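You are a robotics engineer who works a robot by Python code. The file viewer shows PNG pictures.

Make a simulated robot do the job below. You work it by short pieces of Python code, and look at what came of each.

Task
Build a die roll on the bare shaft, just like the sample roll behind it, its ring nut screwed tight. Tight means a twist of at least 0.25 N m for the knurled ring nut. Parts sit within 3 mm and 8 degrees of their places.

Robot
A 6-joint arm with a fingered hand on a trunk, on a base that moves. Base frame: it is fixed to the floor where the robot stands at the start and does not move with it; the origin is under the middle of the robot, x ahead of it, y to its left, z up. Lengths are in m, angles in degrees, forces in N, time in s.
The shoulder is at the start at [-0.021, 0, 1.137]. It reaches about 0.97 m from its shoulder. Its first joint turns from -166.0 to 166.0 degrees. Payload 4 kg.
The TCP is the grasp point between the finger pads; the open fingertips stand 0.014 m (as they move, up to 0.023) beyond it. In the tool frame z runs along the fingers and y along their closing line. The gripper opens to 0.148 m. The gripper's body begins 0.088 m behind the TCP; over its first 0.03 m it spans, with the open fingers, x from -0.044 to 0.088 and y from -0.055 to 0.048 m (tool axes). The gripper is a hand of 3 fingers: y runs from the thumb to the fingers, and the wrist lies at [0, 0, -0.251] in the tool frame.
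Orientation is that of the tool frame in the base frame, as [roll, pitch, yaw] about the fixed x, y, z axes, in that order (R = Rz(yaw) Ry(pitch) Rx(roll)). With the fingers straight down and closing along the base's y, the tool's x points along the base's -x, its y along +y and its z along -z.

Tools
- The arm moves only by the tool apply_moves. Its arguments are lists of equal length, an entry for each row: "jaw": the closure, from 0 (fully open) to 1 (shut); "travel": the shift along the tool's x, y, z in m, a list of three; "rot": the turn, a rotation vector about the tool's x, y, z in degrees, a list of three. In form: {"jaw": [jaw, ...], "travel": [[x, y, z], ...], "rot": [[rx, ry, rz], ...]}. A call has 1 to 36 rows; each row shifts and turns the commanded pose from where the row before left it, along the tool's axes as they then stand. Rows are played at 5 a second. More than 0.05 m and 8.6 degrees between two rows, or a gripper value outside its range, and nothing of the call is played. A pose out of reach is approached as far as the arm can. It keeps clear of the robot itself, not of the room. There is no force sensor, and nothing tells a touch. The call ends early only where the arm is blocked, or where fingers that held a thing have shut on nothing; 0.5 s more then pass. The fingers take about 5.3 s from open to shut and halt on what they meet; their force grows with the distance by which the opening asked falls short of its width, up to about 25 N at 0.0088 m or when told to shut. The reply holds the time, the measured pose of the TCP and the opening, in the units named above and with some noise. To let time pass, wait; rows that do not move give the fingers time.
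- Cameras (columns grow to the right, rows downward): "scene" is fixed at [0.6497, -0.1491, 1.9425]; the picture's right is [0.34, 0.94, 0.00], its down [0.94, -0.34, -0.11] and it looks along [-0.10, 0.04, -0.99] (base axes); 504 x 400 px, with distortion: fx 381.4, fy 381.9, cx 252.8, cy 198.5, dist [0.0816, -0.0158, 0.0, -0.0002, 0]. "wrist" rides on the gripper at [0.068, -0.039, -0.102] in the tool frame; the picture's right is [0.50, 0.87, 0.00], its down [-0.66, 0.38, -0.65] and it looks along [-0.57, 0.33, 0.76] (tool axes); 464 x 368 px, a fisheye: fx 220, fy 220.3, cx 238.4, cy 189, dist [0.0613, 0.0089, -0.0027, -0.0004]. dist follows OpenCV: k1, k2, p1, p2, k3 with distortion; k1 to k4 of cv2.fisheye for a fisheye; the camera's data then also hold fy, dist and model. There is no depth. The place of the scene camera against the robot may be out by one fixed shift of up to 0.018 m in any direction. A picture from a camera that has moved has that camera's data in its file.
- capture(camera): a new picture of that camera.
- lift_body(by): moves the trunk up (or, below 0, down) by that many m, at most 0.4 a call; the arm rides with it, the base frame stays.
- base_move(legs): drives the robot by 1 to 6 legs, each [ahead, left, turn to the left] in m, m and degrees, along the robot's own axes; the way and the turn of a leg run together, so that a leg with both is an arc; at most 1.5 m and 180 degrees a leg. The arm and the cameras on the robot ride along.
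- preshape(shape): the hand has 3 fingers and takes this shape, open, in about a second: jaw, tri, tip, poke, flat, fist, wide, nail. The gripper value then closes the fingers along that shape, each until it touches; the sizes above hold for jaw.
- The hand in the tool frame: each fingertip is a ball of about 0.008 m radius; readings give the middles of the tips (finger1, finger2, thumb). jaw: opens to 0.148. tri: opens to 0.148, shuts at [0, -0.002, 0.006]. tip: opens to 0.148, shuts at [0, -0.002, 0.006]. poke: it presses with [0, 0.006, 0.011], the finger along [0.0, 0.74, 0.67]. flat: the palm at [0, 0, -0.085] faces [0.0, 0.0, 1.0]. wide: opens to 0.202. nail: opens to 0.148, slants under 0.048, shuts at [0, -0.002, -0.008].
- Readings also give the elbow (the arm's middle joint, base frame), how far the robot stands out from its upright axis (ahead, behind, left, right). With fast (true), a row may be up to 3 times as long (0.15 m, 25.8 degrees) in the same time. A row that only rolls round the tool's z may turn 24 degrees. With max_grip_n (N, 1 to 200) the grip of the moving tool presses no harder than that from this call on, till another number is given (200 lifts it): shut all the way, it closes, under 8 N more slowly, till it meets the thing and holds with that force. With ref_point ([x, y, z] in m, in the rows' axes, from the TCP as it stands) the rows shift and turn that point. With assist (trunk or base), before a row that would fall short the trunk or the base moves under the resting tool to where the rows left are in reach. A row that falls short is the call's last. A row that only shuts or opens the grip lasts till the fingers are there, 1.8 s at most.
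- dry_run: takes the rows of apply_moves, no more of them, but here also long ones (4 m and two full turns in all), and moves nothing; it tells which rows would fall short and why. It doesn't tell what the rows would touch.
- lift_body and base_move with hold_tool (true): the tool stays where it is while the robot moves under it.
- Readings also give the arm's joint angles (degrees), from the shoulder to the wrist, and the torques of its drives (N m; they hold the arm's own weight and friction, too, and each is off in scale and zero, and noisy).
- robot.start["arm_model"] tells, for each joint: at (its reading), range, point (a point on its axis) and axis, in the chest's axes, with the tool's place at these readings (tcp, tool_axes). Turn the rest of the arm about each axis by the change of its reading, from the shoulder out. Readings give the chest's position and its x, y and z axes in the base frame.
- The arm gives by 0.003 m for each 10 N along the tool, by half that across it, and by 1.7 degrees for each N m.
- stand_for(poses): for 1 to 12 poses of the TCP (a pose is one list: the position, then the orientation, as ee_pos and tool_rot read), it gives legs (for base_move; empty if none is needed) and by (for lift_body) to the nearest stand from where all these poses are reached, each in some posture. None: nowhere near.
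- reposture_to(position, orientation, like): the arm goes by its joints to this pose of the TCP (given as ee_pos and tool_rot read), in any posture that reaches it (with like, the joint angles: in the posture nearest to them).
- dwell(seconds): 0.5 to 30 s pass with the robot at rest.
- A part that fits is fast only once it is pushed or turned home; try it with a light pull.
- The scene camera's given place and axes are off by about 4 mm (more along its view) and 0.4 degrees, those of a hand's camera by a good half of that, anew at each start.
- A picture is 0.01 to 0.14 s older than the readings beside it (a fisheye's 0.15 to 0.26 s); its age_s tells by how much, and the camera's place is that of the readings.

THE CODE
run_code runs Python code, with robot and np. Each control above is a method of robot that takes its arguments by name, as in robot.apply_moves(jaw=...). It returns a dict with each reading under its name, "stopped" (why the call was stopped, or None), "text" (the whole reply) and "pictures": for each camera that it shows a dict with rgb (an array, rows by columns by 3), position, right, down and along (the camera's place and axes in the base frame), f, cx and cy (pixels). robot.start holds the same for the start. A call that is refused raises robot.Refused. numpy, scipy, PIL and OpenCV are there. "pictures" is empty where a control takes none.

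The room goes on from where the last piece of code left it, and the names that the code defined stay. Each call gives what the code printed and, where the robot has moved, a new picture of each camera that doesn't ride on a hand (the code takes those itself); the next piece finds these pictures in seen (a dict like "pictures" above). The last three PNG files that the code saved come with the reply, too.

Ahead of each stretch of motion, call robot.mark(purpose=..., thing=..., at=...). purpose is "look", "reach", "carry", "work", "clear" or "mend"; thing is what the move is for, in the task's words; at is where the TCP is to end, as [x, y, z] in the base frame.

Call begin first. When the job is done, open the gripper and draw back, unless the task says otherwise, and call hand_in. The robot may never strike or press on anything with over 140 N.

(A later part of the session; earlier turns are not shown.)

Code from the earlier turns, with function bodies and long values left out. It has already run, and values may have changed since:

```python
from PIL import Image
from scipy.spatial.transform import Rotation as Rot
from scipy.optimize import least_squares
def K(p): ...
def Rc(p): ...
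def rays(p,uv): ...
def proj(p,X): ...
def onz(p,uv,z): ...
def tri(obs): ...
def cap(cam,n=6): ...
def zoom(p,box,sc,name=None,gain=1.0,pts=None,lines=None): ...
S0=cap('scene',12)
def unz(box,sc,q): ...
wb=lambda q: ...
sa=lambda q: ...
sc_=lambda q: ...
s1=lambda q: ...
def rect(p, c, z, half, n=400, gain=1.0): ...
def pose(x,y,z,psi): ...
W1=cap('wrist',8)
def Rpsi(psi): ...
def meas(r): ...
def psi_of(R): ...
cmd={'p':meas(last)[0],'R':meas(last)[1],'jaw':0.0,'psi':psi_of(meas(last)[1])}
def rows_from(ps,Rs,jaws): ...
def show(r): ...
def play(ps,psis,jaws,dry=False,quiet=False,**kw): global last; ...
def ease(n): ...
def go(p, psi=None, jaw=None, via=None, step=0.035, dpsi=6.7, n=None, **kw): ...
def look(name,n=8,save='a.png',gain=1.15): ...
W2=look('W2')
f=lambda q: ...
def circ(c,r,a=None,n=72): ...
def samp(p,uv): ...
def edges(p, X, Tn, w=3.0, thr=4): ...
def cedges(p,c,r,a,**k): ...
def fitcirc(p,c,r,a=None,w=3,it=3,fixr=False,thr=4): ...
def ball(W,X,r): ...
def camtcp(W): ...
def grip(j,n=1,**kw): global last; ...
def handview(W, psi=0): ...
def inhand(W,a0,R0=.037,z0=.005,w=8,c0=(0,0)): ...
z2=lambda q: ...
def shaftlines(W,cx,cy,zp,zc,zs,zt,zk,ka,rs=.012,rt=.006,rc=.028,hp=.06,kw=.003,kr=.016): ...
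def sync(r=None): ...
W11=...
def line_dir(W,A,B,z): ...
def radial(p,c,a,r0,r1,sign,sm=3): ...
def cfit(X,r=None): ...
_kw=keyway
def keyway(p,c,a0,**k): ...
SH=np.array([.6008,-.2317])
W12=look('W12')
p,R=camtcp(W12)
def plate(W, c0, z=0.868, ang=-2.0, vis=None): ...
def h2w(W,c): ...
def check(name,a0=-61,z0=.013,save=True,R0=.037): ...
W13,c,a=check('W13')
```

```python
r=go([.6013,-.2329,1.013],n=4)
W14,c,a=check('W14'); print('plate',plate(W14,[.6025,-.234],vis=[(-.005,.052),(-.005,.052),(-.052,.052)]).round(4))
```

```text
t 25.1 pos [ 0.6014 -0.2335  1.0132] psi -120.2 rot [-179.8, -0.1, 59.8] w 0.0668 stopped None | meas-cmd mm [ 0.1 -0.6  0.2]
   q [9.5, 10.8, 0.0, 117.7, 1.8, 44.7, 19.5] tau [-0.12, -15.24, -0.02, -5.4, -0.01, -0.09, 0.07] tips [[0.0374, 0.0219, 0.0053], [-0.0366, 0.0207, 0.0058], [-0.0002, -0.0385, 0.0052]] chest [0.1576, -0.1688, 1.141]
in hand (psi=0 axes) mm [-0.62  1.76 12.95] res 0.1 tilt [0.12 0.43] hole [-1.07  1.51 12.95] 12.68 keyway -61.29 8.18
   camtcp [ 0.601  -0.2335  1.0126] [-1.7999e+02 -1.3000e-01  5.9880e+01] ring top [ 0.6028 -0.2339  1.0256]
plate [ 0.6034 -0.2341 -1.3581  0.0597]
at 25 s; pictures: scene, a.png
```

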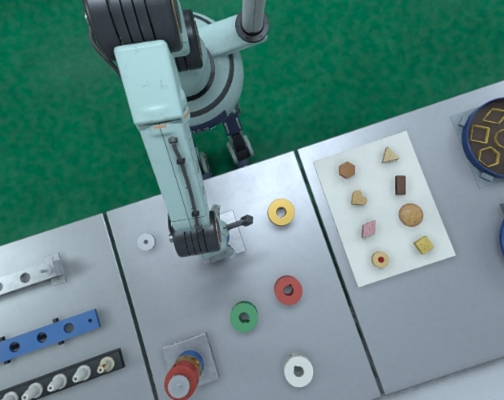

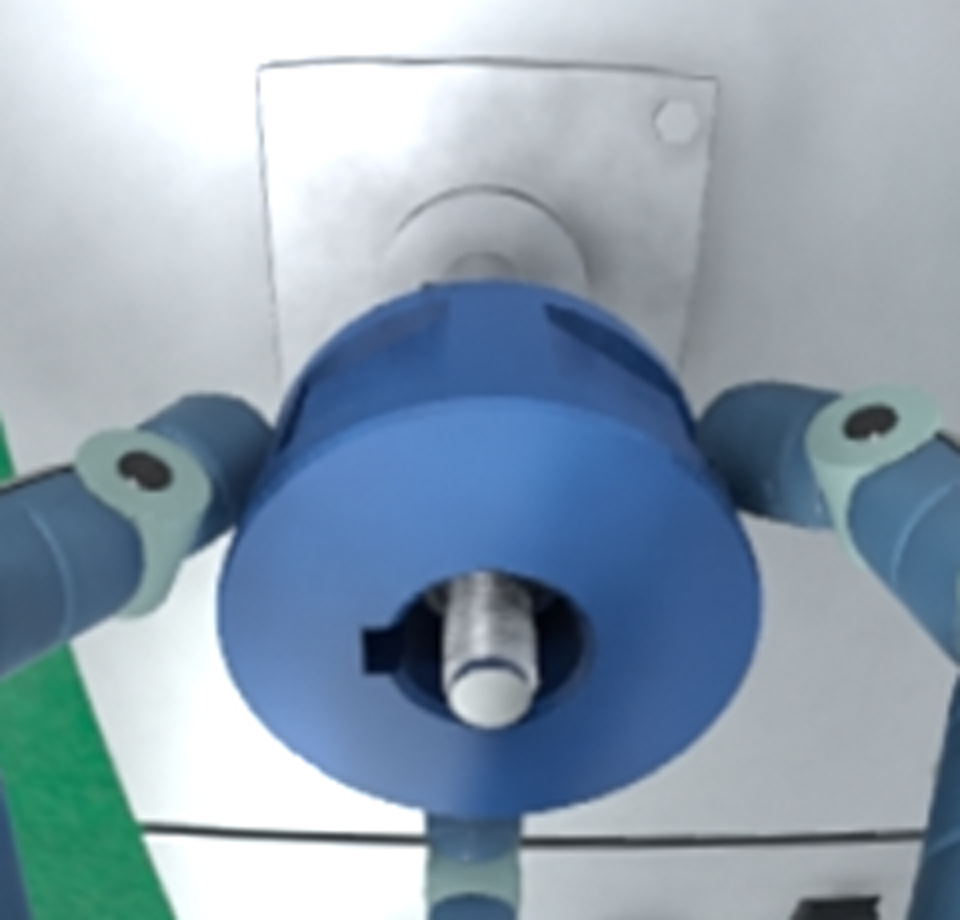

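```python
r=go([.6015,-.2329,0.957],step=.009)
W15,c,a=check('W15',save=False); zoom(W15,(100,60,380,368),3.5,'a.png',1.4)
```

```text
t 26.9 pos [ 0.6005 -0.2331  0.9557] psi -120.2 rot [-179.9, -0.1, 59.8] w 0.0668 stopped None | meas-cmd mm [-1.  -0.2 -1.3]
   q [9.3, 17.1, 0.0, 120.2, 2.0, 35.8, 19.4] tau [-0.49, -16.97, -0.02, -5.12, 0.03, -0.14, 0.05] tips [[0.0372, 0.0218, 0.0057], [-0.0371, 0.021, 0.0061], [-0.0002, -0.0385, 0.0052]] chest [0.1575, -0.1688, 1.141]
numpy/_core/fromnumeric.py:3860: RuntimeWarning: Mean of empty slice.
  return _methods._mean(a, axis=axis, dtype=dtype,
numpy/_core/_methods.py:144: RuntimeWarning: invalid value encountered in scalar divide
  ret = ret.dtype.type(ret / rcount)
in hand (psi=0 axes) mm [-0.53  1.59 13.  ] res 0.09 tilt [0.27 0.27] hole [ 0.2   2.06 13.  ] 14.32 keyway nan nan
   camtcp [ 0.6005 -0.2332  0.9541] [ 1.800e+02 -1.000e-01  5.991e+01] ring top [ 0.6021 -0.2336  0.9671]
at 27 s; pictures: scene, a.png
```

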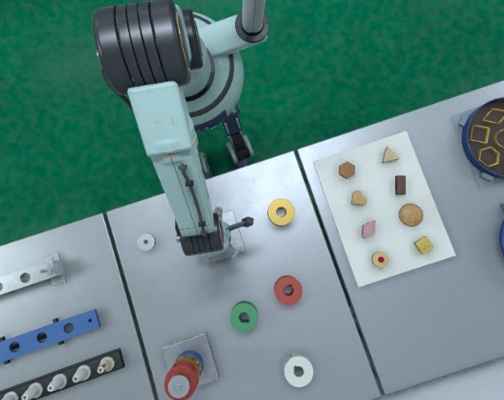

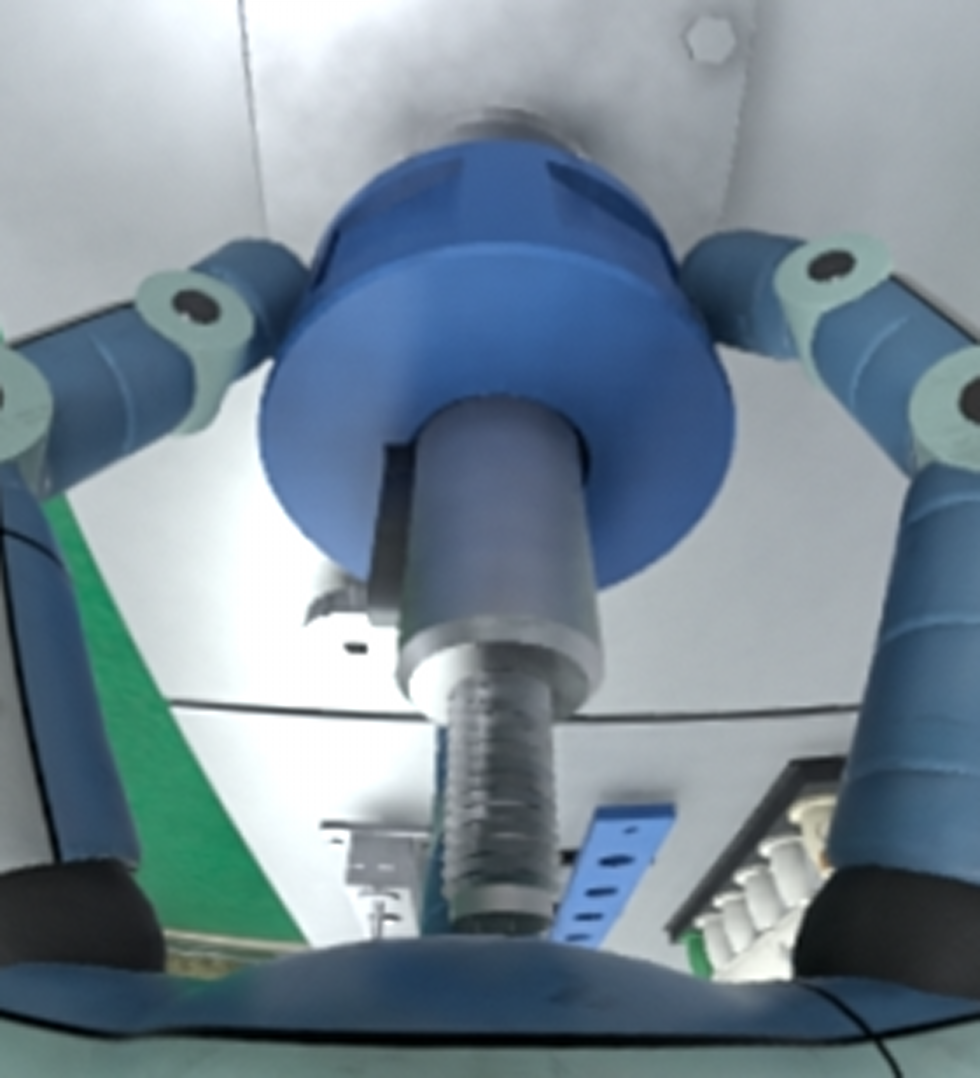

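```python
robot.mark(purpose='clear',thing='blue die ring',at=[0.6015,-0.2329,0.957])
r=grip(1.0,max_grip_n=1)
Wt=cap('wrist',1); A=zoom(Wt,(120,60,360,300),2.5,None,1.4)
r=grip(0.33)
W16=look('W16',save=None,n=4)
Image.fromarray(np.hstack([A,zoom(W16,(120,60,360,300),2.5,None,1.4)])).save('a.png')
V=handview(W16); c_,r_,e,m=fitcirc(V,[0,.001,-.031],.037,a=np.arange(80,341,4),w=6); print(h2w(W16,V['position']+(c_-V['position'])*.037/r_),m)
```

```text
t 27.6 pos [ 0.6005 -0.2332  0.9558] psi -120.2 rot [-179.9, -0.1, 59.8] w 0.0683 stopped None | meas-cmd mm [-1.  -0.3 -1.2]
   q [9.3, 17.1, 0.0, 120.2, 2.0, 35.8, 19.4] tau [-0.19, -15.99, -0.13, -5.04, 0.19, -0.03, 0.03] tips [[0.0372, 0.0222, 0.0066], [-0.0367, 0.022, 0.0059], [0.0002, -0.0402, 0.0059]] chest [0.1576, -0.1688, 1.141]
t 28.7 pos [ 0.6026 -0.2341  0.9555] psi -120.2 rot [-179.9, -0.1, 59.8] w 0.0988 stopped None | meas-cmd mm [ 1.1 -1.2 -1.5]
   q [9.3, 17.1, 0.0, 120.2, 2.0, 35.9, 19.3] tau [-0.23, -15.2, 0.23, -4.87, 0.04, 0.0, 0.0] tips [[0.0487, 0.0292, 0.0068], [-0.0506, 0.0296, 0.0061], [0.0012, -0.0578, 0.0062]] chest [0.1575, -0.1688, 1.141]
[ 0.60293568 -0.23128714  0.92690502] 7.775951307883652e-05
at 29 s; pictures: scene, a.png
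```

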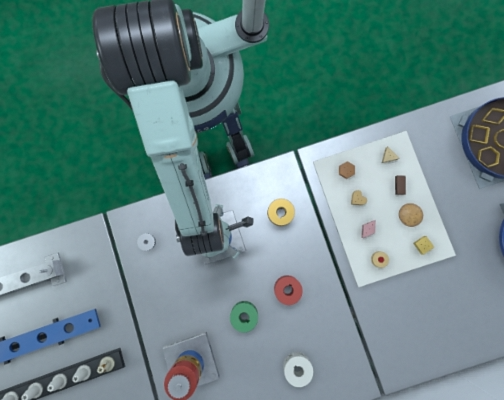

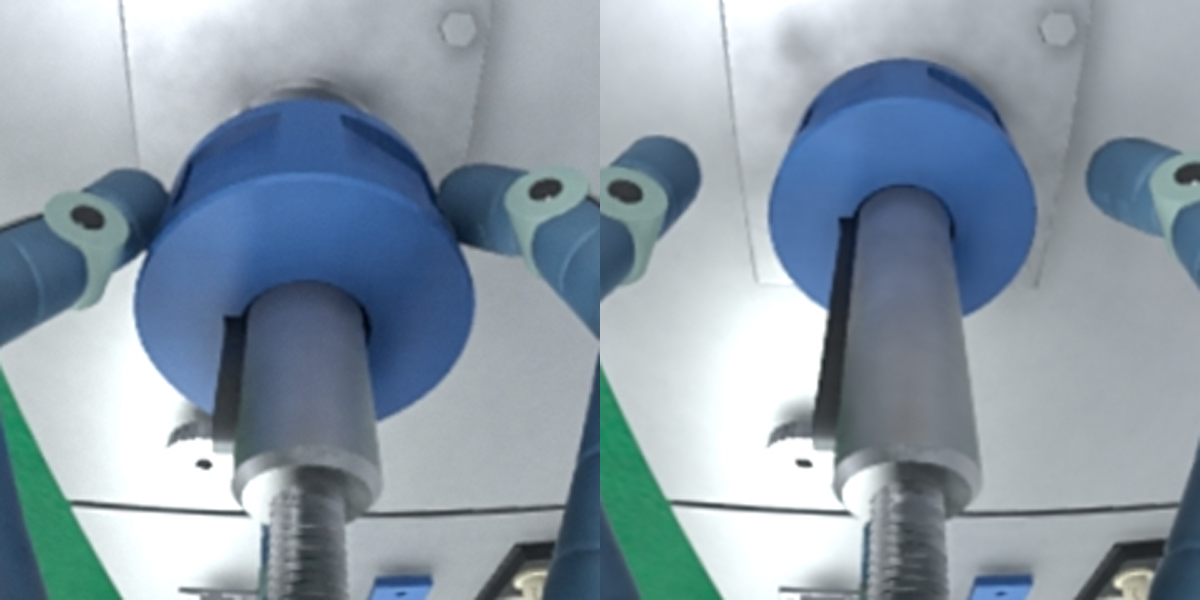

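```python
for nm,W,uv in[('W1',W1,f((555,136))),('W2',W2,f((861,335))),('S0',S0,s1((770,234)))]:
    c1,r1,e,m=fitcirc(W,onz(W,uv,.894)[0],.037,w=3); print(nm,c1.round(4),round(r1,4),keyway(W,c1,-25)[:2])
def polypath(P,rad=.04):
    # polyline with rounded corners
    P=[np.array(q,float) for q in P]; out=[P[0]]
    rad=[rad]*(len(P)-2) if np.isscalar(rad) else rad
    for a,b,c_,rr in zip(P[:-2],P[1:-1],P[2:],rad):
        u=b+(a-b)*min(.5 if a is not P[0] else 1,rr/np.linalg.norm(a-b)); v=b+(c_-b)*min(.5 if c_ is not P[-1] else 1,rr/np.linalg.norm(c_-b))
        for t in np.linspace(0,1,30): out.append((1-t)**2*u+2*t*(1-t)*b+t*t*v)
    out.append(P[-1]); return np.array(out)
def route(P,psi=None,jaw=None,rad=.04,step=.03,dpsi=6.7,s0=0.,**kw):
    psi=cmd['psi'] if psi is None else psi; jaw=cmd['jaw'] if jaw is None else jaw
    B=polypath([cmd['p']]+P,rad); L=np.r_[0,np.cumsum(np.linalg.norm(np.diff(B,axis=0),axis=1))]+np.arange(len(B))*1e-12
    n=int(np.ceil(max(L[-1]/step,abs(psi-cmd['psi'])/dpsi/(1-s0)))); e=ease(n)
    ps=np.c_[[np.interp(e*L[-1],L,B[:,i]) for i in range(3)]].T; g=np.clip((e-s0)/(1-s0),0,1)
    return play(list(ps),list(cmd['psi']+(psi-cmd['psi'])*g),list(cmd['jaw']+(jaw-cmd['jaw'])*g),**kw)
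robot.mark(purpose='reach',thing='yellow die ring',at=[0.597,-0.047,0.935])
r=route([[.6015,-.2329,1.07],[.597,-.047,1.06],[.597,-.047,.935]],psi=-85,jaw=.28,rad=[.04,.1],max_grip_n=12)
W17=look('W17')
p,R=camtcp(W17); print(p.round(4))
c1,r1,e,m=fitcirc(W17,[.597,-.047,.894],.037,w=7,it=4); print(c1,r1,m,keyway(W17,c1,-25)[:2])
```

```text
W1 [ 0.595  -0.0463  0.894 ] 0.0375 (np.float64(nan), np.float64(nan))
W2 [ 0.5969 -0.0551  0.894 ] 0.0362 (np.float64(-23.16808596670661), np.float64(8.609266794428483e-05))
S0 [ 0.6044 -0.0504  0.894 ] 0.0371 (np.float64(-26.831188294817583), np.float64(3.6292792819007735e-05))
t 31.7 pos [ 0.5958 -0.0461  0.9342] psi -84.9 rot [-179.7, 0.0, 95.1] w 0.1057 stopped None | meas-cmd mm [-1.2  0.9 -0.8]
   q [-16.7, 20.8, 0.0, 119.1, -3.4, 33.9, 14.4] tau [-1.07, -16.57, -0.36, -4.22, 0.15, -0.06, 0.03] tips [[0.0515, 0.0296, 0.0056], [-0.0534, 0.0299, 0.0062], [0.0006, -0.0611, 0.0061]] chest [0.1576, -0.1688, 1.141]
[ 0.5938 -0.0481  0.9324]
[ 0.59443902 -0.04817655  0.894     ] 0.036269702707057344 9.302148460118426e-05 (np.float64(nan), np.float64(nan))
at 32 s; pictures: scene, a.png
```

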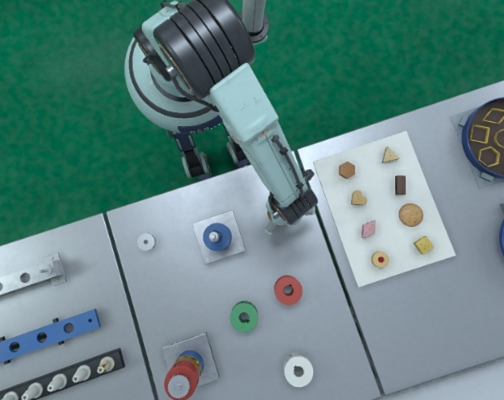

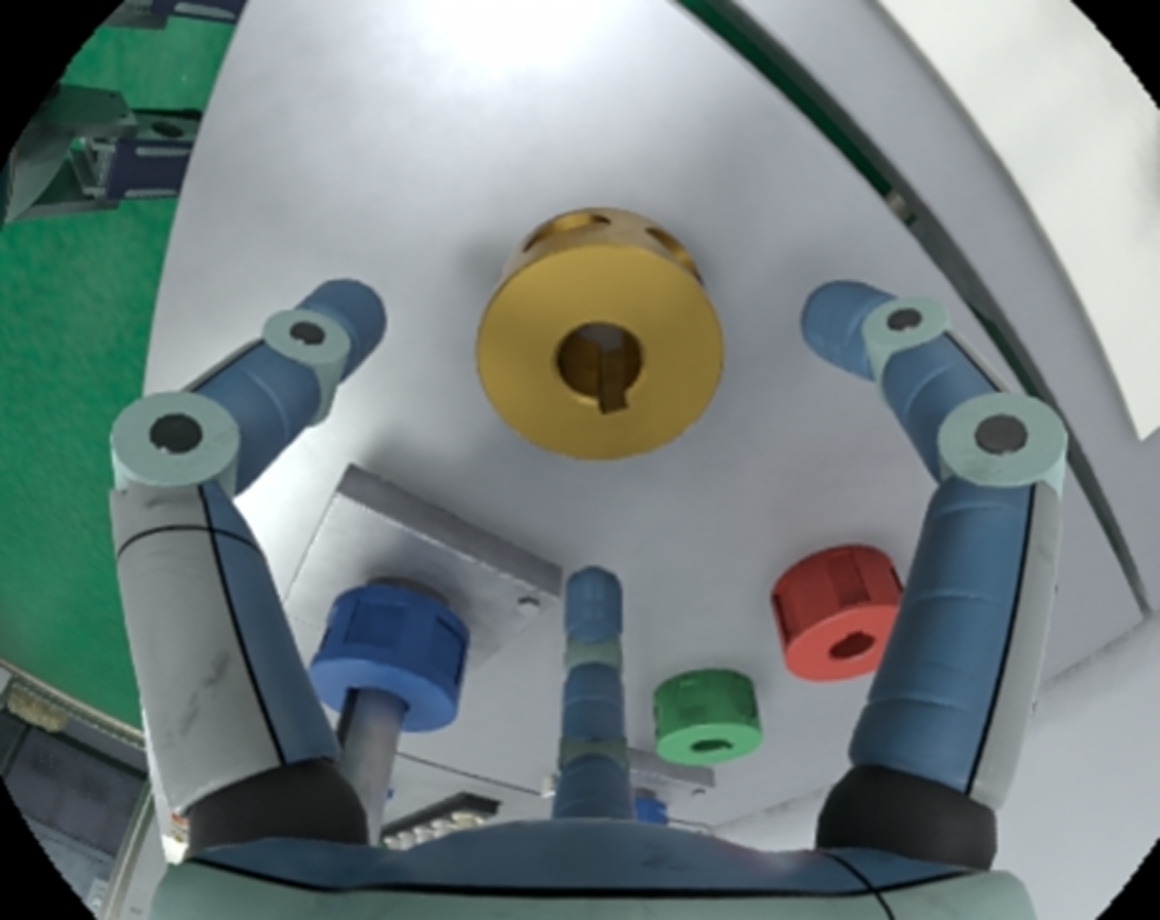

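```python
def ringfit(W,c0,R0=.037,w=7,a=None):
    c1,r1,e,m=fitcirc(W,c0,R0,w=w,it=4,a=a); return W['position']+(c1-W['position'])*R0/r1,m
def rz(v,a): return Rot.from_euler('z',a,degrees=True).apply(v)
cy,m=ringfit(W17,c1); ky=keyway(W17,cy,-38); print(cy,m,ky[:2])
assert abs(ky[0]+38)<6 and .007<ky[1]<.0095
pg=ky[0]-60
tgt=cmd['p']+(cy-camtcp(W17)[0])-rz([-.0007,.0011,.0133],pg); print(tgt,pg)
robot.mark(purpose='reach',thing='yellow die ring',at=[float(v) for v in tgt])
r=go(tgt,psi=pg,jaw=.37,step=.02)
W18,c,a=check('W18',a0=60)
if np.linalg.norm(c-[-.0007,.0011,.0133])<.003:
    r=grip(1.0,max_grip_n=12)
    W19,c,a=check('W19',a0=60)
```

```text
[ 0.5953545  -0.04947199  0.89117378] 8.399219122518647e-05 (np.float64(-38.450460004286825), np.float64(0.008480373452292876))
[ 0.59731431 -0.04892205  0.88050822] -98.45046000428682
t 32.8 pos [ 0.5961 -0.0505  0.8821] psi -98.3 rot [-179.8, 0.2, 81.7] w 0.09 stopped None | meas-cmd mm [-1.2 -1.6  1.6]
   q [-16.2, 27.6, 0.0, 119.9, -4.6, 26.3, 28.6] tau [-1.34, -17.63, -0.37, -3.6, -0.02, -0.08, 0.03] tips [[0.0446, 0.0264, 0.0065], [-0.0445, 0.0253, 0.0055], [0.0006, -0.0545, 0.0058]] chest [0.1574, -0.1688, 1.141]
in hand (psi=0 axes) mm [-1.49  0.89 13.54] res 0.08 tilt [-0.01 -0.19] hole [-2.06  0.55 13.54] 12.59 keyway 60.06 8.37
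   camtcp [ 0.5945 -0.0505  0.8808] [-1.7984e+02  1.5000e-01  8.1830e+01] ring top [ 0.5957 -0.0491  0.8943]
t 34.6 pos [ 0.5959 -0.0503  0.8818] psi -98.6 rot [180.0, 0.2, 81.4] w 0.0678 stopped None | meas-cmd mm [-1.4 -1.4  1.3]
   q [-16.3, 27.5, 0.0, 120.0, -4.8, 26.0, 29.1] tau [-2.03, -17.56, -0.26, -2.88, 0.2, 0.17, 0.08] tips [[0.0373, 0.0213, 0.0057], [-0.036, 0.0214, 0.0067], [-0.0008, -0.0403, 0.0047]] chest [0.1577, -0.169, 1.141]
in hand (psi=0 axes) mm [-1.32  0.84 13.93] res 0.09 tilt [-0.19 -0.15] hole [-1.91  0.46 13.93] 12.59 keyway 60.06 8.31
   camtcp [ 0.5944 -0.0503  0.8804] [-1.7995e+02  1.2000e-01  8.1560e+01] ring top [ 0.5954 -0.0491  0.8943]
at 35 s; pictures: scene, a.png
```

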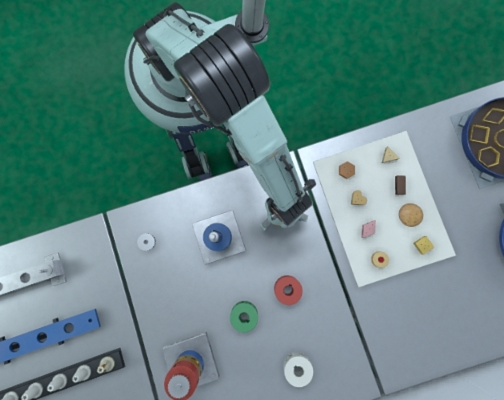

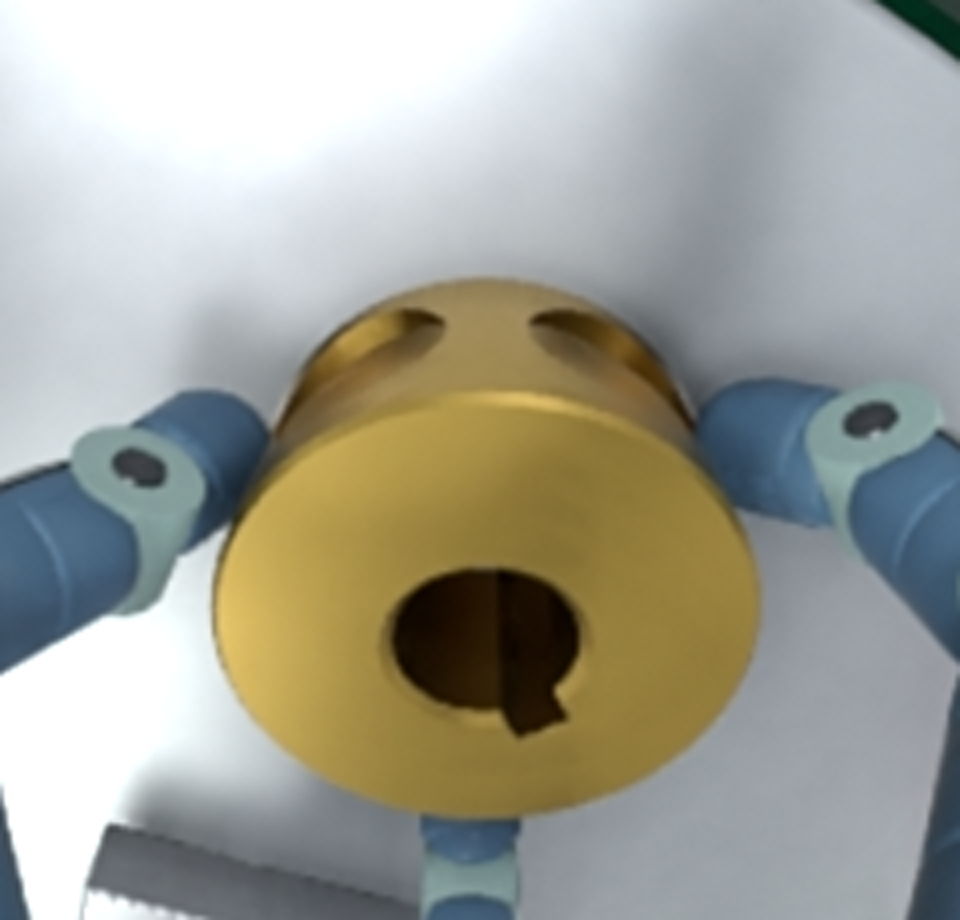

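```python
robot.mark(purpose='carry',thing='yellow die ring',at=[0.6035,-0.2328,0.956])
r=go(cmd['p']+[0,0,.02],n=3)
W20,c2,a2=check('W20',a0=60)
if r['stopped'] is None and abs(c2[2]-c[2])<.001:
    pi_=178.4-a2-360
    r=route([[cmd['p'][0],cmd['p'][1],1.083],[.6035,-.2328,1.083],[.6035,-.2328,1.072]],psi=pi_,rad=[.11,.01],step=.02)
    W21,c,a=check('W21',a0=60,save=False); zoom(W21,(0,0,464,368),2.5,'a.png',1.2)
```

```text
t 35.6 pos [ 0.5963 -0.0495  0.9005] psi -98.5 rot [-179.8, 0.2, 81.5] w 0.0679 stopped None | meas-cmd mm [-1.  -0.6 -0. ]
   q [-16.4, 25.0, 0.0, 119.9, -4.3, 28.9, 28.7] tau [-1.51, -22.21, 0.13, -6.75, 0.04, -0.11, 0.04] tips [[0.0373, 0.0213, 0.0057], [-0.036, 0.0214, 0.0067], [-0.0008, -0.0403, 0.0047]] chest [0.158, -0.1687, 1.1409]
in hand (psi=0 axes) mm [-1.39  0.9  12.25] res 0.11 tilt [-0.5   0.53] hole [-1.92  0.7  12.25] 12.58 keyway 60.66 8.42
   camtcp [ 0.5962 -0.0499  0.8997] [-179.77    0.32   81.42] ring top [ 0.5974 -0.0486  0.912 ]
at 36 s; pictures: scene, a.png
```

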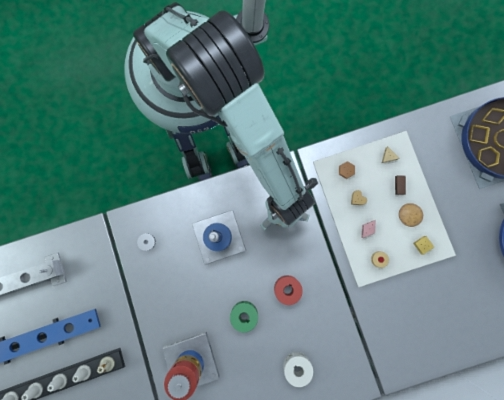

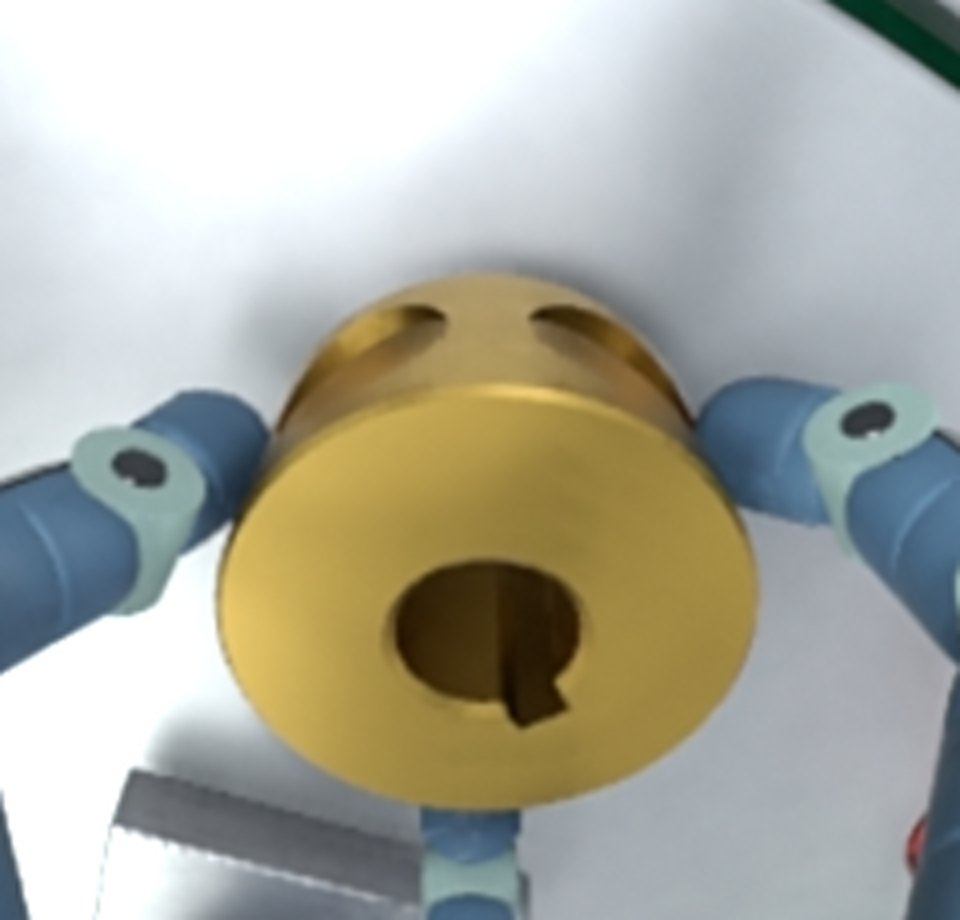

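```python
r=grip(1.0,max_grip_n=17)
W20,c2,a2=check('W20',a0=60)
r=robot.dwell(seconds=0.8); last=r; show(r)
W20,c3,a3=check('W20',a0=60)
```

```text
t 36.0 pos [ 0.5965 -0.0495  0.9009] psi -98.6 rot [-179.8, 0.2, 81.4] w 0.0671 stopped None | meas-cmd mm [-0.8 -0.6  0.4]
   q [-16.4, 24.9, 0.0, 119.8, -4.3, 28.9, 28.7] tau [-1.39, -22.66, 0.16, -6.18, 0.09, -0.07, 0.02] tips [[0.0373, 0.0213, 0.0057], [-0.036, 0.0214, 0.0067], [0.0006, -0.0402, 0.0058]] chest [0.158, -0.1686, 1.141]
in hand (psi=0 axes) mm [-1.33  0.77 11.87] res 0.1 tilt [-0.43  0.47] hole [-1.95  0.57 11.87] 12.58 keyway 60.42 8.42
   camtcp [ 0.5965 -0.0499  0.9001] [-179.78    0.32   81.41] ring top [ 0.5975 -0.0487  0.912 ]
t 36.8 pos [ 0.5965 -0.0495  0.9008] psi -98.6 rot [-179.8, 0.2, 81.4] w 0.0671 stopped None | meas-cmd mm [-0.8 -0.6  0.3]
   q [-16.4, 24.9, 0.0, 119.9, -4.3, 28.9, 28.7] tau [-1.59, -22.54, -0.16, -6.08, 0.11, 0.01, -0.03] tips [[0.0373, 0.0213, 0.0057], [-0.036, 0.0214, 0.0067], [0.0006, -0.0402, 0.0058]] chest [0.158, -0.1686, 1.141]
in hand (psi=0 axes) mm [-1.31  0.64 11.96] res 0.1 tilt [-0.39  0.42] hole [-1.95  0.34 11.96] 12.61 keyway 60.18 8.37
   camtcp [ 0.5965 -0.0498  0.9   ] [-179.78    0.32   81.41] ring top [ 0.5974 -0.0486  0.912 ]
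at 37 s; pictures: scene, a.png
```

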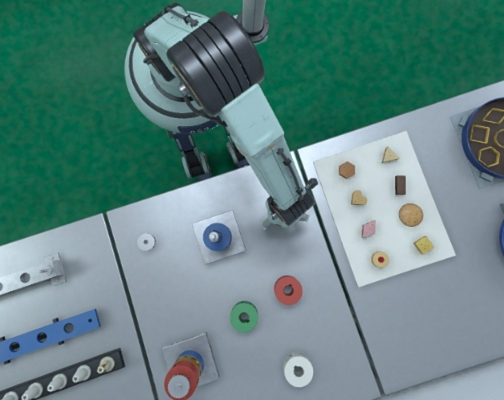

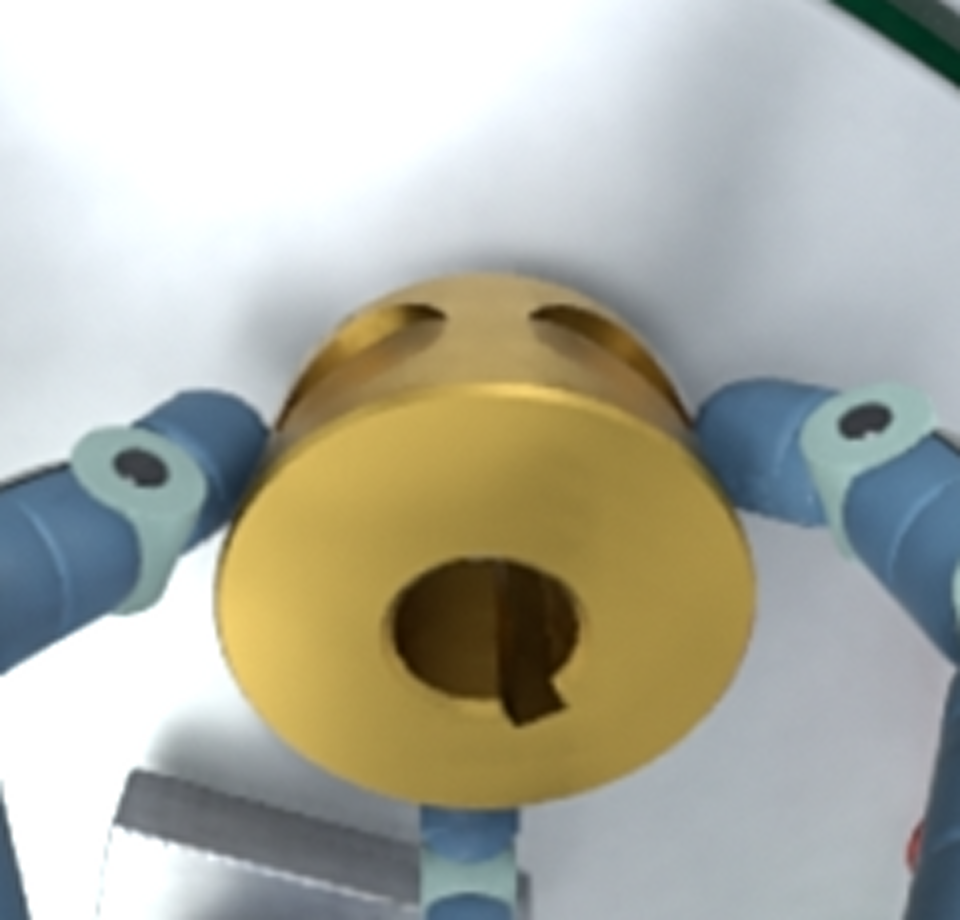

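```python
r=go([.598,-.062,.965],psi=-190,step=.012,dpsi=6)
W21,c,a=check('W21',a0=60,z0=.012)
if r['stopped'] is None and abs(c3[2]-c[2])<.001:
    pi_=178.4-a-360
    r=route([[.598,-.085,1.083],[.6035,-.2328,1.083],[.6035,-.2328,1.074]],psi=pi_,rad=[.07,.008],step=.016)
    W22,c,a=check('W22',a0=60,z0=.012,save=False); zoom(W22,(0,0,464,368),2.5,'a.png',1.2)
```

```text
t 40.6 pos [ 0.5978 -0.0616  0.9636] psi 170.3 rot [180.0, 0.2, -9.7] w 0.0669 stopped None | meas-cmd mm [-0.2  0.4 -1.4]
   q [-14.8, 16.8, 0.0, 119.0, -2.8, 37.9, 116.7] tau [-1.39, -21.21, 0.02, -7.18, 0.0, -0.06, -0.01] tips [[0.0373, 0.0213, 0.0057], [-0.036, 0.0214, 0.0067], [0.0006, -0.0402, 0.0058]] chest [0.158, -0.1686, 1.141]
in hand (psi=0 axes) mm [-1.34  0.63 12.04] res 0.13 tilt [-0.6   0.49] hole [-2.02  0.45 12.04] 12.57 keyway 60.18 8.3
   camtcp [ 0.5966 -0.0623  0.9644] [-179.98    0.26   -9.79] ring top [ 0.5978 -0.0632  0.9764]
t 44.3 pos [ 0.6041 -0.235   1.0716] psi 118.0 rot [179.7, 0.0, -62.0] w 0.0669 stopped None | meas-cmd mm [ 0.6 -2.2 -2.4]
   q [9.4, 5.9, 0.0, 113.0, 1.2, 54.6, 142.0] tau [-0.55, -18.71, 0.0, -9.11, -0.02, -0.07, 0.0] tips [[0.0373, 0.0213, 0.0057], [-0.036, 0.0214, 0.0067], [0.0006, -0.0402, 0.0058]] chest [0.1592, -0.1686, 1.1411]
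in hand (psi=0 axes) mm [ 0.34  1.74 10.6 ] res 0.1 tilt [0.44 0.61] hole [-1.04  0.97 10.6 ] 12.7 keyway 61.76 8.66
   camtcp [ 0.6033 -0.2337  1.0714] [ 1.7967e+02  1.0000e-01 -6.2010e+01] ring top [ 0.6017 -0.2342  1.0821]
at 44 s; pictures: scene, a.png
```

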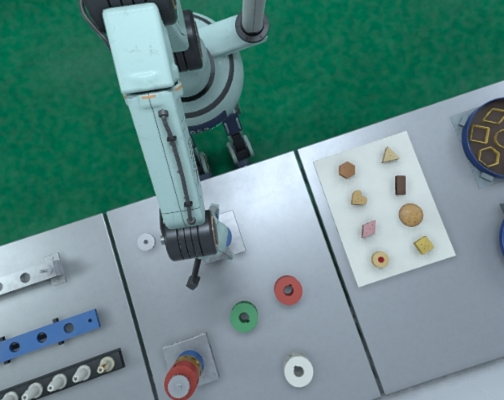

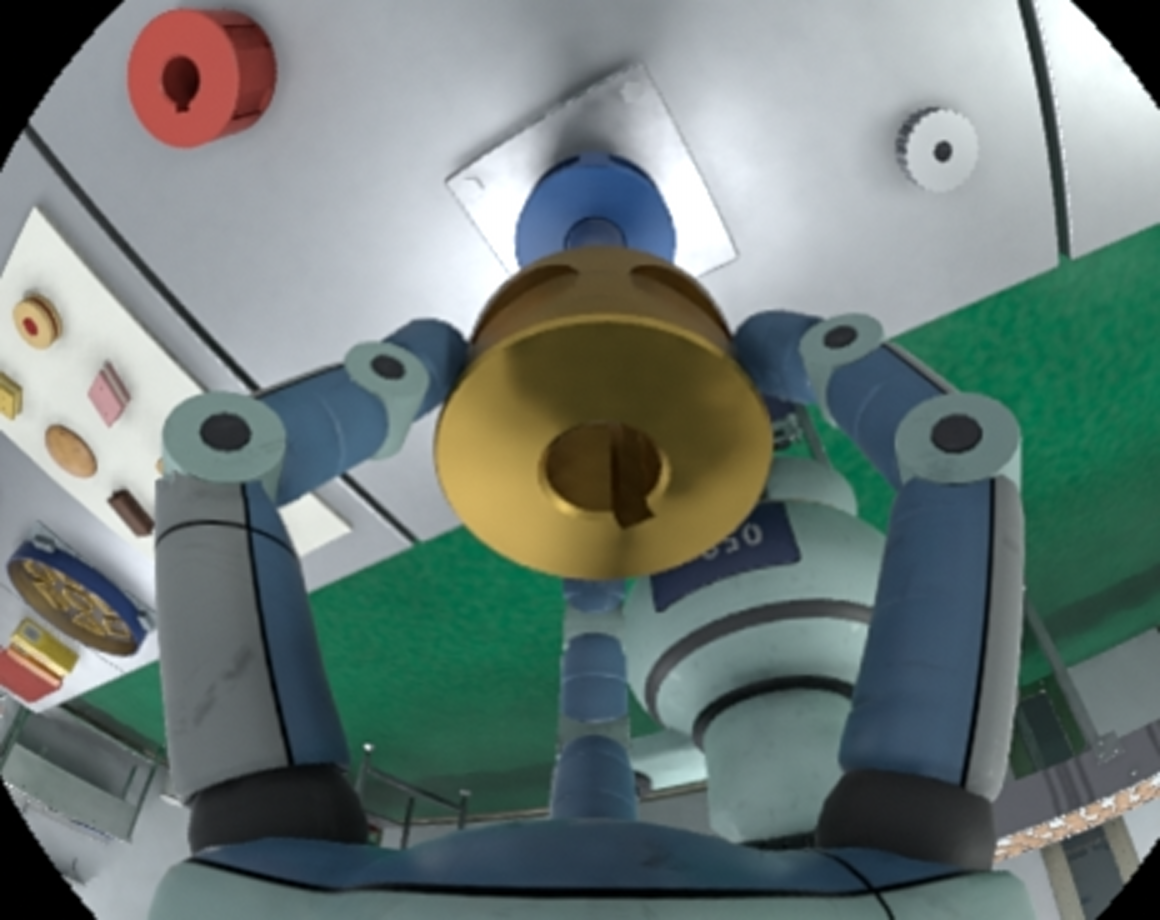

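```python
def inhand2(W,z,a0,c0=(-.001,.001)):
    V=handview(W); c,r_,e,m=fitcirc(V,[c0[0],c0[1],z],.037,a=np.r_[-80:22:3,40:141:3],w=5,it=4)
    c2,_,_,_=fitcirc(V,c,.037,a=np.r_[-80:22:3,40:141:3],w=2,it=2,fixr=True)
    a,wd,ek=keyway(V,c2,a0); print('   sil',(c*1e3).round(2),round(r_*1e3,2),'fixr',(c2*1e3).round(2),'keyway',round(a,2),round(wd*1e3,2)); return c2,a,np.vstack([e,ek])
def plate4(W,c0,vis,z=.868,ang=-1.6):
    v=np.array([c0[0],c0[1],ang,.0597])
    def ax(v):
        d=np.array([np.cos(np.radians(v[2])),np.sin(np.radians(v[2])),0]); n=np.array([-d[1],d[0],0]); return {'-x':(-d,n),'+x':(d,n),'+y':(n,d),'-y':(-n,d)}
    for it in range(3):
        o=np.array([v[0],v[1],z]); obs={}
        for k,(lo,hi) in vis.items():
            N,T=ax(v)[k]; X=o+v[3]*N+np.linspace(lo,hi,30)[:,None]*T; e,ok=edges(W,X,np.tile(T,(30,1)),w=5 if it==0 else 2); obs[k]=onz(W,e[ok],z)[:,:2]
        v=least_squares(lambda v:np.concatenate([(Y-v[:2])@ax(v)[k][0][:2]-v[3] for k,Y in obs.items()]),v,loss='soft_l1',f_scale=2e-4,x_scale=[1e-3,1e-3,1,1e-3]).x
    return v
for W in(W20,W21,W22): c,a,e=inhand2(W,.012,60)
print('ring',h2w(W22,c).round(4))
visY={'+x':(-.05,.05),'-y':(-.05,.05),'+y':(-.02,.05),'-x':(-.055,-.04)}
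print('plate',plate4(W22,(.603,-.234),visY).round(4))
cb,rb,eb,m=fitcirc(W22,[.603,-.234,.924],.037,a=np.r_[-135:-70:3,10:75:3],w=5); print('blue',cb,rb,m)
zoom(W22,(160,15,320,240),5,'a.png',1.2,pts=np.vstack([e,eb]))
```

```text
sil [-1.33  0.55 12.  ] 36.94 fixr [-1.39  0.52 12.  ] keyway 60.18 8.3
   sil [-1.18  0.59 12.  ] 36.88 fixr [-1.32  0.53 12.  ] keyway 60.42 8.3
   sil [-1.29  0.58 12.  ] 36.94 fixr [-1.37  0.56 12.  ] keyway 60.53 8.49
ring [ 0.6035 -0.2352  1.0834]
plate [ 0.6029 -0.2339 -2.217   0.0591]
blue [ 0.60355313 -0.23354786  0.924     ] 0.03709797721999038 0.00012320135578998415
at 44 s; pictures: a.png
```

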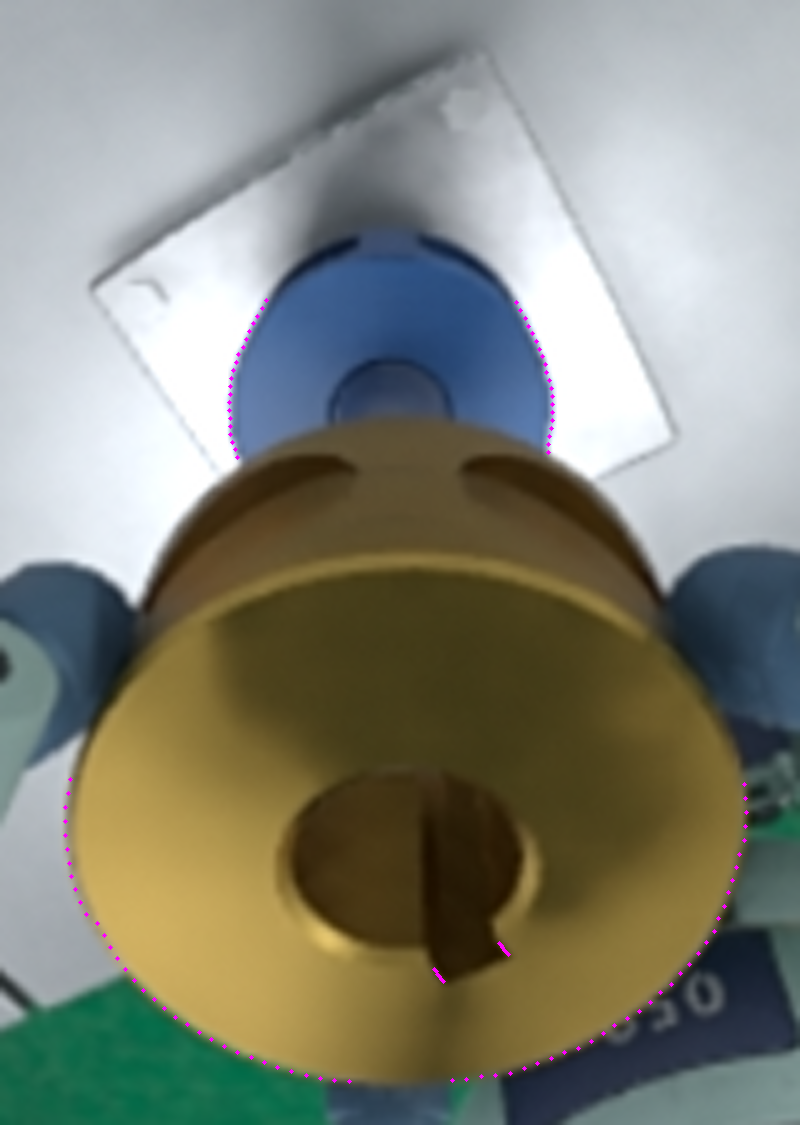

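```python
r=go([.6034,-.2316,1.0425],psi=cmd['psi']-.3,step=.008)
W23=look('W23',save=None,n=4); c,a,e=inhand2(W23,.012,60)
p,R=camtcp(W23); print(p.round(4),R.as_euler('xyz',degrees=True).round(2),'ring',h2w(W23,c).round(4))
print('plate',plate4(W23,(.603,-.234),visY).round(4))
cb,rb,eb,m=fitcirc(W23,[.603,-.234,.924],.037,a=np.r_[-120:-70:3,10:60:3],w=5); print('blue',cb,rb,m)
zoom(W23,(160,15,320,240),5,'a.png',1.2,pts=np.vstack([e,eb]),lines=[proj(W23,circ([*cb[:2],1.0345],.0052))])
```

```text
t 45.5 pos [ 0.6037 -0.2322  1.0419] psi 118.1 rot [179.7, 0.0, -61.9] w 0.0669 stopped None | meas-cmd mm [ 0.3 -0.6 -0.6]
   q [9.1, 8.4, 0.0, 115.4, 1.1, 49.7, 142.2] tau [-0.29, -19.5, -0.05, -8.84, 0.02, -0.04, 0.02] tips [[0.0373, 0.0213, 0.0057], [-0.036, 0.0214, 0.0067], [0.0006, -0.0402, 0.0058]] chest [0.159, -0.1685, 1.1411]
   sil [-1.24  0.64 12.  ] 36.96 fixr [-1.29  0.62 12.  ] keyway 60.84 8.45
[ 0.6038 -0.2312  1.0416] [ 1.7968e+02 -3.0000e-02 -6.2030e+01] ring [ 0.6039 -0.2326  1.0536]
plate [ 0.6037 -0.2316 -1.654   0.0597]
blue [ 0.60415855 -0.23168164  0.924     ] 0.037286581259109594 8.538291685081592e-05
at 45 s; pictures: scene, a.png
```

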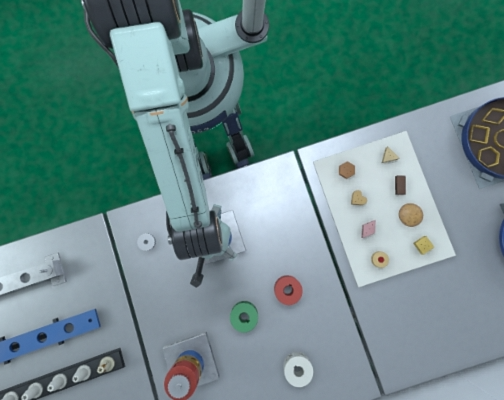

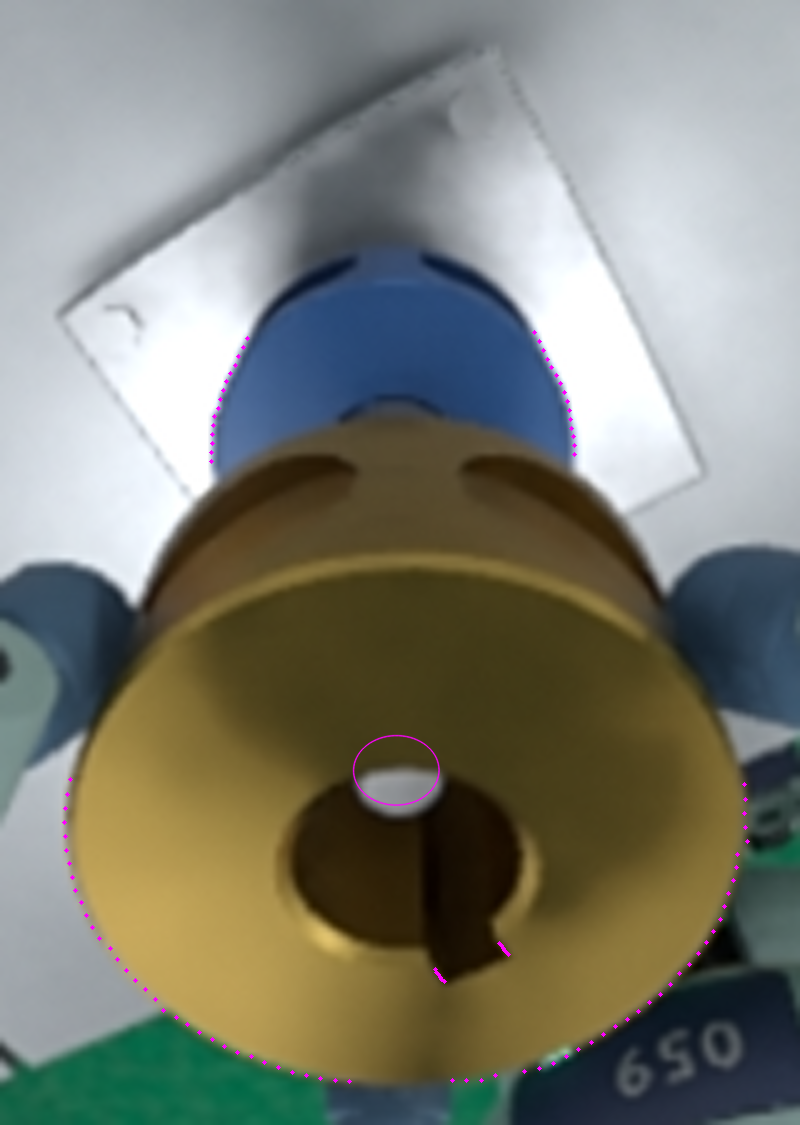

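```python
r=go([.6031,-.2312,1.026],psi=cmd['psi']-.3,n=5)
W24=look('W24',save=None,n=4); c,a,e=inhand2(W24,.012,60); print(camtcp(W24)[0].round(4))
zoom(W24,(160,15,320,240),5,'a.png',1.2,pts=e)
```

```text
t 46.9 pos [ 0.6042 -0.2317  1.0253] psi 117.6 rot [179.7, 0.0, -62.4] w 0.0669 stopped None | meas-cmd mm [ 1.1 -0.5 -0.7]
   q [9.1, 10.0, 0.0, 116.3, 1.3, 47.1, 142.6] tau [-0.29, -19.66, -0.06, -8.57, -0.04, 0.06, 0.01] tips [[0.0373, 0.0213, 0.0057], [-0.036, 0.0214, 0.0067], [0.0006, -0.0402, 0.0058]] chest [0.1591, -0.1684, 1.1411]
   sil [-1.23  0.62 12.  ] 36.92 fixr [-1.32  0.58 12.  ] keyway 60.41 8.49
[ 0.603  -0.2313  1.0244]
at 47 s; pictures: scene, a.png
```

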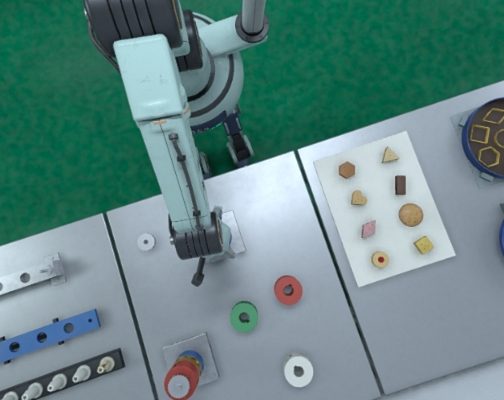

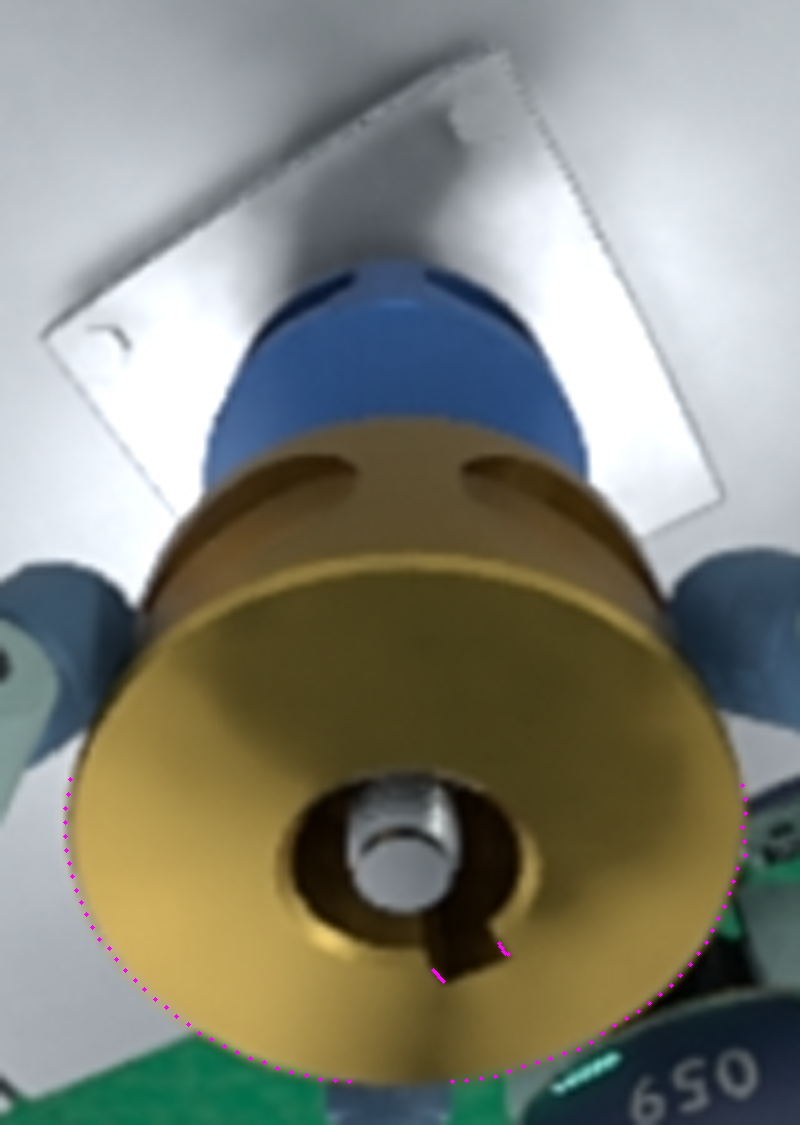

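```python
r=go([.6031,-.2312,1.014],n=3)
W25=look('W25',save=None,n=3); c2,a,e=inhand2(W25,.012,60)
if np.linalg.norm(c2-c)<.001 and r['ee_pos'][2]<1.016:
    r=go([.6031,-.2312,.9545],step=.009)
    W25=look('W25',save=None,n=3); c2,a,e=inhand2(W25,.012,60); print(camtcp(W25)[0].round(4))
zoom(W25,(100,60,380,368),3.5,'a.png',1.4)
```

```text
t 47.8 pos [ 0.6053 -0.2315  1.0129] psi 117.6 rot [179.7, 0.0, -62.4] w 0.067 stopped None | meas-cmd mm [ 2.2 -0.3 -1.1]
   q [9.1, 11.1, 0.0, 117.2, 1.3, 45.0, 142.5] tau [0.36, -19.19, -0.1, -7.3, -0.1, 0.28, 0.04] tips [[0.0373, 0.0213, 0.0057], [-0.036, 0.0214, 0.0067], [0.0006, -0.0402, 0.0058]] chest [0.1593, -0.1683, 1.1411]
   sil [-1.27  0.6  12.  ] 36.9 fixr [-1.38  0.57 12.  ] keyway 61.14 8.17
t 49.5 pos [ 0.6033 -0.232   0.9576] psi 117.7 rot [179.8, 0.0, -62.3] w 0.0672 stopped None | meas-cmd mm [ 0.2 -0.8  3.1]
   q [9.0, 17.1, 0.0, 119.7, 1.5, 36.4, 142.3] tau [1.55, -14.07, -0.23, -3.01, -0.11, 0.36, 0.02] tips [[0.0371, 0.0209, 0.0066], [-0.0363, 0.0195, 0.0065], [0.0004, -0.0405, 0.0049]] chest [0.1573, -0.1684, 1.1417]
   sil [-0.86  0.25 12.  ] 37.14 fixr [-0.74  0.35 12.  ] keyway nan nan
[ 0.6032 -0.2321  0.9566]
at 50 s; pictures: scene, a.png
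```

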